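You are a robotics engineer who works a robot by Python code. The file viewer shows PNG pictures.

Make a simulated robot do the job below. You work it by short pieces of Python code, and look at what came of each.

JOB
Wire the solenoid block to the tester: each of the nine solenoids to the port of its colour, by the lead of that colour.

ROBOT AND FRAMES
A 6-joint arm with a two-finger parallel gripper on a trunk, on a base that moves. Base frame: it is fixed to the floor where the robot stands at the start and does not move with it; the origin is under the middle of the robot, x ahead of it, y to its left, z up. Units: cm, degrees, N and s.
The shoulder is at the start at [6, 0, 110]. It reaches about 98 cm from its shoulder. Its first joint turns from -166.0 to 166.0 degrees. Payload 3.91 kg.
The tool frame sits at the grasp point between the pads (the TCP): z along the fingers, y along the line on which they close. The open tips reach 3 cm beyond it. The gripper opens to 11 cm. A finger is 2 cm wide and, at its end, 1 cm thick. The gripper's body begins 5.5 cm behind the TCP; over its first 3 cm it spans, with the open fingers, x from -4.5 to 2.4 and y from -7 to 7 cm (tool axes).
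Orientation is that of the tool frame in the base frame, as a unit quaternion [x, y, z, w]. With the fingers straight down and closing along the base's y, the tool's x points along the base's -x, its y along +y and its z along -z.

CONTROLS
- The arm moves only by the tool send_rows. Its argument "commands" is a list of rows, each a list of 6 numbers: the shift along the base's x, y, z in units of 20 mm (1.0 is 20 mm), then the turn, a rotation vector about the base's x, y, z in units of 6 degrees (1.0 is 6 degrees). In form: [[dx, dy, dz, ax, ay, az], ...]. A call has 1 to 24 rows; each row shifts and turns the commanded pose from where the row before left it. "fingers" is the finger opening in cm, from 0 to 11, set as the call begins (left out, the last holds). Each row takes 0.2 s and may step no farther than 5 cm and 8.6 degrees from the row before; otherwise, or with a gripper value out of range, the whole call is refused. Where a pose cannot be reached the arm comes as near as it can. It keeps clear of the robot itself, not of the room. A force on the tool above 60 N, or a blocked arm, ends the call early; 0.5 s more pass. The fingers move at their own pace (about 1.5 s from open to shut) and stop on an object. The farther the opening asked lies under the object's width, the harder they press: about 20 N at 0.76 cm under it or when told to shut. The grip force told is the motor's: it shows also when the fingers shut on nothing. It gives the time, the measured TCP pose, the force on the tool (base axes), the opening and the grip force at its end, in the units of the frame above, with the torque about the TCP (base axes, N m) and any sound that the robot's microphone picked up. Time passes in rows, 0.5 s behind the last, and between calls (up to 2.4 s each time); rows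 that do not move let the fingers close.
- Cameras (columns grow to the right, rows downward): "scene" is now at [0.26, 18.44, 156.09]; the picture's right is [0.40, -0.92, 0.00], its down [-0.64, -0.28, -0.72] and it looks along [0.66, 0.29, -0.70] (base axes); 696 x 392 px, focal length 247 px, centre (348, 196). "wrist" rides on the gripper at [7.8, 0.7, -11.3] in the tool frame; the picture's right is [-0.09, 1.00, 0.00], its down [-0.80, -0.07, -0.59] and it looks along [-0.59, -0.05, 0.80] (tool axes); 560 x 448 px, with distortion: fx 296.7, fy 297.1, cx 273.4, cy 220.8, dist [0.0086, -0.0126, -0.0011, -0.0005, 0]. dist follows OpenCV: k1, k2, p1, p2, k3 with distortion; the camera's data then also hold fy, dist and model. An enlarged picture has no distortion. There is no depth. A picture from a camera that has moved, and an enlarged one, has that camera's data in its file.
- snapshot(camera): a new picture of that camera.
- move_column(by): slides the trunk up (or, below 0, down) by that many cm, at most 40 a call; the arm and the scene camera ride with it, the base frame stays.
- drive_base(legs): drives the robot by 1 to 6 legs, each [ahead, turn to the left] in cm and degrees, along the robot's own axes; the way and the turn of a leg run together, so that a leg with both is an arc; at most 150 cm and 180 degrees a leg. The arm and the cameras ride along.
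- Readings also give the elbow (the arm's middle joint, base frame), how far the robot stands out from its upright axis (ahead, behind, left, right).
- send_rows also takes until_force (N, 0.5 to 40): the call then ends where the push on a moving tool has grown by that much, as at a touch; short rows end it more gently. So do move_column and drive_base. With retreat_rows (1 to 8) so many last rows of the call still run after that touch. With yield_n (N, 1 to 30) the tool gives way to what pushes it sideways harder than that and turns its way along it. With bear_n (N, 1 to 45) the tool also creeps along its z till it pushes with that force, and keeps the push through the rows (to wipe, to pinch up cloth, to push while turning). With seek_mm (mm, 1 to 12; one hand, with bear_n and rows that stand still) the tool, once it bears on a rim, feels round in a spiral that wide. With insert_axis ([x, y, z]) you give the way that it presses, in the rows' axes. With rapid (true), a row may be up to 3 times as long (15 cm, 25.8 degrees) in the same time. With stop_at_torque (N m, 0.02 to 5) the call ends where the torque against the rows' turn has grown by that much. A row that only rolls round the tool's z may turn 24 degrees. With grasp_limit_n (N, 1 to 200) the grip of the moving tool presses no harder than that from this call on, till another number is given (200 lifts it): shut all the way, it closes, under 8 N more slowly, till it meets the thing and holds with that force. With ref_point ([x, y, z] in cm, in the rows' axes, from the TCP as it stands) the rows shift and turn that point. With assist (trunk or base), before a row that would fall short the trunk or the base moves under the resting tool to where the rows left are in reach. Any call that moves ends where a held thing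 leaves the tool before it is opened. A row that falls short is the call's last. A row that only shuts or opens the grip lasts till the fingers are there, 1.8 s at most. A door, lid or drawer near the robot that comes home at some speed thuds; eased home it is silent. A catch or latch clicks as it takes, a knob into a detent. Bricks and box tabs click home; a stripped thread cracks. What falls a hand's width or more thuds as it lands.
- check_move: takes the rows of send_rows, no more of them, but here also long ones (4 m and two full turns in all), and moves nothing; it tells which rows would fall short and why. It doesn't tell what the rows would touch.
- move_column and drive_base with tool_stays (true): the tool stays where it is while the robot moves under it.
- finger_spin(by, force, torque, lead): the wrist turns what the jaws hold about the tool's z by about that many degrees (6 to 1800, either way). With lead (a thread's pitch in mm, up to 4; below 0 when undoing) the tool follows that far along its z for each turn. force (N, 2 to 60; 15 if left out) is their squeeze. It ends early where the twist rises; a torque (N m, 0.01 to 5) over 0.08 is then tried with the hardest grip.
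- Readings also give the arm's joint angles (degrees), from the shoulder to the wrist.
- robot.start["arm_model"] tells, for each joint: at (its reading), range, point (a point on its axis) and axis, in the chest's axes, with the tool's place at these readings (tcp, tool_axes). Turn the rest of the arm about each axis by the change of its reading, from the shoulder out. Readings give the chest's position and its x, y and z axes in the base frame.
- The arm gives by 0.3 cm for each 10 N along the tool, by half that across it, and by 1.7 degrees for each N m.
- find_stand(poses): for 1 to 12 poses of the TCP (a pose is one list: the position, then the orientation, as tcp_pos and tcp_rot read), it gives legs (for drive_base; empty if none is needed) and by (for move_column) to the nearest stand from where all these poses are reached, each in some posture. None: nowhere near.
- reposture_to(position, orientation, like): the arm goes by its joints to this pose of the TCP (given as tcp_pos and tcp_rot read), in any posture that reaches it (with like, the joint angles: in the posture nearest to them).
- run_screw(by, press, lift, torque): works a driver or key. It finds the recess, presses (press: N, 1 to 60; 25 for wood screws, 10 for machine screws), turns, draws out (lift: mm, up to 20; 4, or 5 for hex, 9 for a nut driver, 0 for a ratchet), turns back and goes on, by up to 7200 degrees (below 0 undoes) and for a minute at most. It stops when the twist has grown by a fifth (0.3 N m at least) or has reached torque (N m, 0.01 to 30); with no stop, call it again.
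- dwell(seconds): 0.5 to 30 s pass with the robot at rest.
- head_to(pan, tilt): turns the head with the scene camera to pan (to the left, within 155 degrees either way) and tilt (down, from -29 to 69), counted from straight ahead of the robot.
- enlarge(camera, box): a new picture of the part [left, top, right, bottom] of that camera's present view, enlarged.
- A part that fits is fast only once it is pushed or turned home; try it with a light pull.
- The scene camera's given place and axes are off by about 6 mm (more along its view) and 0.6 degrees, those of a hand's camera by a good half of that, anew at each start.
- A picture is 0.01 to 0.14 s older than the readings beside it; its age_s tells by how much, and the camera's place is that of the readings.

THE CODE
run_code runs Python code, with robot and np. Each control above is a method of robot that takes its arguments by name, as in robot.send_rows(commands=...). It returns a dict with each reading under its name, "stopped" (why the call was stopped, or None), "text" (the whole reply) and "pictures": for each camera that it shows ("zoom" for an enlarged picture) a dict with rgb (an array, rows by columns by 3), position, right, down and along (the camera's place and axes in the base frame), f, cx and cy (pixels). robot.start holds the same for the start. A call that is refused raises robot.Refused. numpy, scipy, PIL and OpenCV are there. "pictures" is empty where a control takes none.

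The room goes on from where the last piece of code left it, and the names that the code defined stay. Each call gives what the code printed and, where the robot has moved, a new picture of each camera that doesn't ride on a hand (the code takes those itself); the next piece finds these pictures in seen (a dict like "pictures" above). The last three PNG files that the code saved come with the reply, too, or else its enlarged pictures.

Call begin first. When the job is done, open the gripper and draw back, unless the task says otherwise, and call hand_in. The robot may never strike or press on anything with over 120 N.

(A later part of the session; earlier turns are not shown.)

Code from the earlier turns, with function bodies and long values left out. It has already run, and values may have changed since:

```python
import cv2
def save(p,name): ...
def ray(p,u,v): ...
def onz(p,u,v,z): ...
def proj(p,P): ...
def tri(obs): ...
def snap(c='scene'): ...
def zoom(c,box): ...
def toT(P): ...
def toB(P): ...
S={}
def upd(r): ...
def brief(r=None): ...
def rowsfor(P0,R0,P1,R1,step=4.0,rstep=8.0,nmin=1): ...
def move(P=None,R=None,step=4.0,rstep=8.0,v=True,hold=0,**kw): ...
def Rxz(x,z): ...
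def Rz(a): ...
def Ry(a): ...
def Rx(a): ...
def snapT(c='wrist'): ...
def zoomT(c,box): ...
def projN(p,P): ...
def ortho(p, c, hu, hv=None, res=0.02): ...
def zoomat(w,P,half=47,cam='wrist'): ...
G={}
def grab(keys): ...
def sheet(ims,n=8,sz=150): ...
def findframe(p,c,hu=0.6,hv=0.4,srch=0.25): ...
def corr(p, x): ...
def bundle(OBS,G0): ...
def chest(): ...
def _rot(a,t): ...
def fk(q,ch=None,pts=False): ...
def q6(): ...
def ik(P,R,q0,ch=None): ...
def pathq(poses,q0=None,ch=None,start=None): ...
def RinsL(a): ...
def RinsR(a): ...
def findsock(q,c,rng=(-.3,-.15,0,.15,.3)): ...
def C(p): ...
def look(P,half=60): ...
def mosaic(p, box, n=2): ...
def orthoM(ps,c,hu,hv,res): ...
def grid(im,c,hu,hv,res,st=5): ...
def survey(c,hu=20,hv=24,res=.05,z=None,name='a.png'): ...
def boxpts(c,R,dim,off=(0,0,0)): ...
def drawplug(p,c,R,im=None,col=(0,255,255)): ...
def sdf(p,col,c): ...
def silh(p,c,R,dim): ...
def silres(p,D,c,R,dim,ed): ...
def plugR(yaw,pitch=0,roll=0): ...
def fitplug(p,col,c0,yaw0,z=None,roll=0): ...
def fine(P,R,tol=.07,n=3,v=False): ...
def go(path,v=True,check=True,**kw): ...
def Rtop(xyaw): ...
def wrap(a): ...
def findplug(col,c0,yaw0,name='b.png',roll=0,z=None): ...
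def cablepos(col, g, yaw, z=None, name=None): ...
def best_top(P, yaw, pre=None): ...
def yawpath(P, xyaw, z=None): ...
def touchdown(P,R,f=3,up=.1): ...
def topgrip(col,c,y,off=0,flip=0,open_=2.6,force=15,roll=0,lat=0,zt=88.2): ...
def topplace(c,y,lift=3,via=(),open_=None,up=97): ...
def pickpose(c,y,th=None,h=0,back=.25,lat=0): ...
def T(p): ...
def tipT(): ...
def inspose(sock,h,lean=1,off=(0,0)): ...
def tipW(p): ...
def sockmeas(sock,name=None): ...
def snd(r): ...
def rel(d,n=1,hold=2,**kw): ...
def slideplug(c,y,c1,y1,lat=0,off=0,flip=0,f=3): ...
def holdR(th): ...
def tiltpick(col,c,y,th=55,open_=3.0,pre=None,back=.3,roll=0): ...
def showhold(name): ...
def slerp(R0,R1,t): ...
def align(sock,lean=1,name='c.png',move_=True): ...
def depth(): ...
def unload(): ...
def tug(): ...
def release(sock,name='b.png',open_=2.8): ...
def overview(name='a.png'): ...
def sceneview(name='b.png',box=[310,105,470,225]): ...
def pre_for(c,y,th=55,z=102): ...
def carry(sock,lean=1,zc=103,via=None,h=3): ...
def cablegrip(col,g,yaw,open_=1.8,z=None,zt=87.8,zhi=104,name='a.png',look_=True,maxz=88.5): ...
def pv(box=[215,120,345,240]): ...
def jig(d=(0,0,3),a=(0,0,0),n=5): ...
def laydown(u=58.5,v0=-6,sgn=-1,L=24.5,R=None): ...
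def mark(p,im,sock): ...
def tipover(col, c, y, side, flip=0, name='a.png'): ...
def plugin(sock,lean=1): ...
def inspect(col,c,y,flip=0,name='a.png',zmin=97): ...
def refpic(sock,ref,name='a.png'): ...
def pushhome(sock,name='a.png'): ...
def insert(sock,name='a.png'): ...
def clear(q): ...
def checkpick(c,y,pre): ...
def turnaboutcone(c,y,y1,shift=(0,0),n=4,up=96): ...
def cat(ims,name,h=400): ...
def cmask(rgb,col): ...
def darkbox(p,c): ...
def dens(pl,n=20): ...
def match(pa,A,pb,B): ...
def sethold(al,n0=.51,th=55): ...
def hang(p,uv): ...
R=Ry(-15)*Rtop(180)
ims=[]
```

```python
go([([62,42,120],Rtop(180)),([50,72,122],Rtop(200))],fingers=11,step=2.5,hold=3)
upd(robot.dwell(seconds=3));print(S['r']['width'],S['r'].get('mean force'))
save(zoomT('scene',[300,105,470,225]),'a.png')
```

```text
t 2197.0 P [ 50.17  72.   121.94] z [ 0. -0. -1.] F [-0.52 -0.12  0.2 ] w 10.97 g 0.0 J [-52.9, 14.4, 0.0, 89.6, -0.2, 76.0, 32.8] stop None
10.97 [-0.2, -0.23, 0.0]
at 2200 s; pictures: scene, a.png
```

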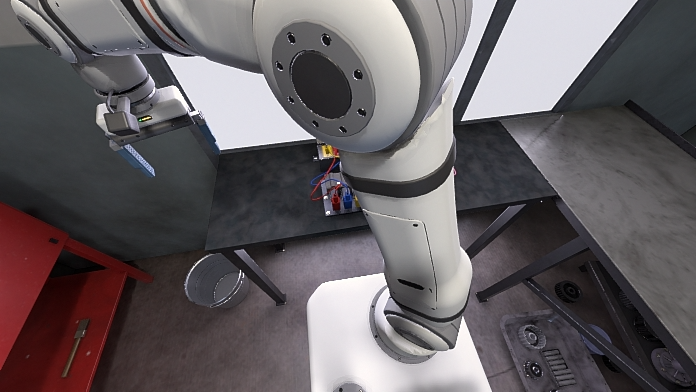

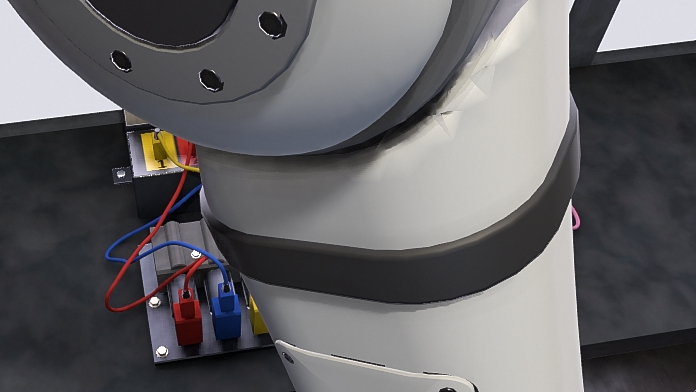

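```python
go([([56,40,124],Rtop(180)),([52,-8,122],Rtop(150))],step=2.5,hold=3)
upd(robot.dwell(seconds=2))
save(zoomT('scene',[300,105,470,225]),'a.png')
```

```text
t 2207.9 P [ 51.82  -8.03 122.16] z [ 0.  0. -1.] F [ 0.08 -0.82 -0.4 ] w 10.97 g 0.1 J [50.9, 15.6, 0.0, 87.7, 0.0, 76.8, -21.1] stop None
at 2210 s; pictures: scene, a.png
```

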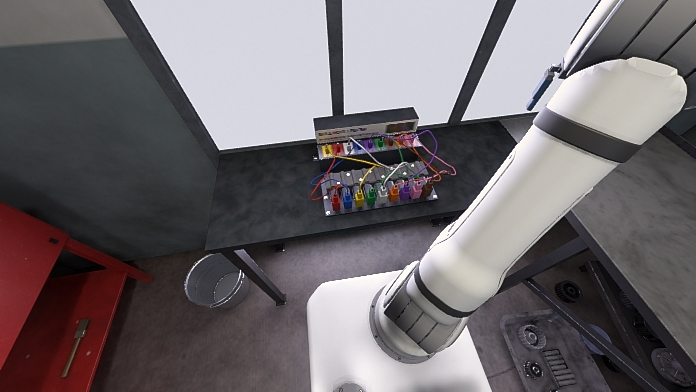

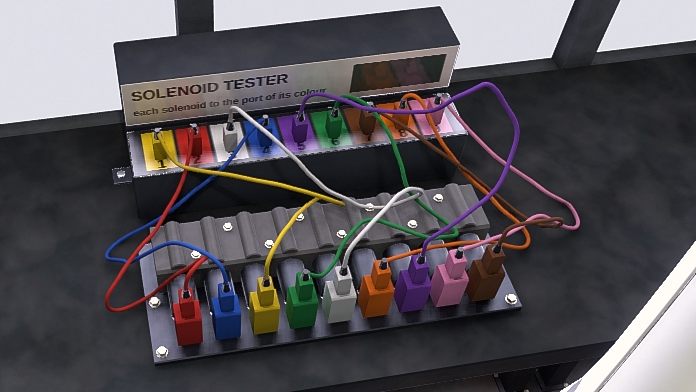

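Request:
hand_in()

```text
Handed in.
```

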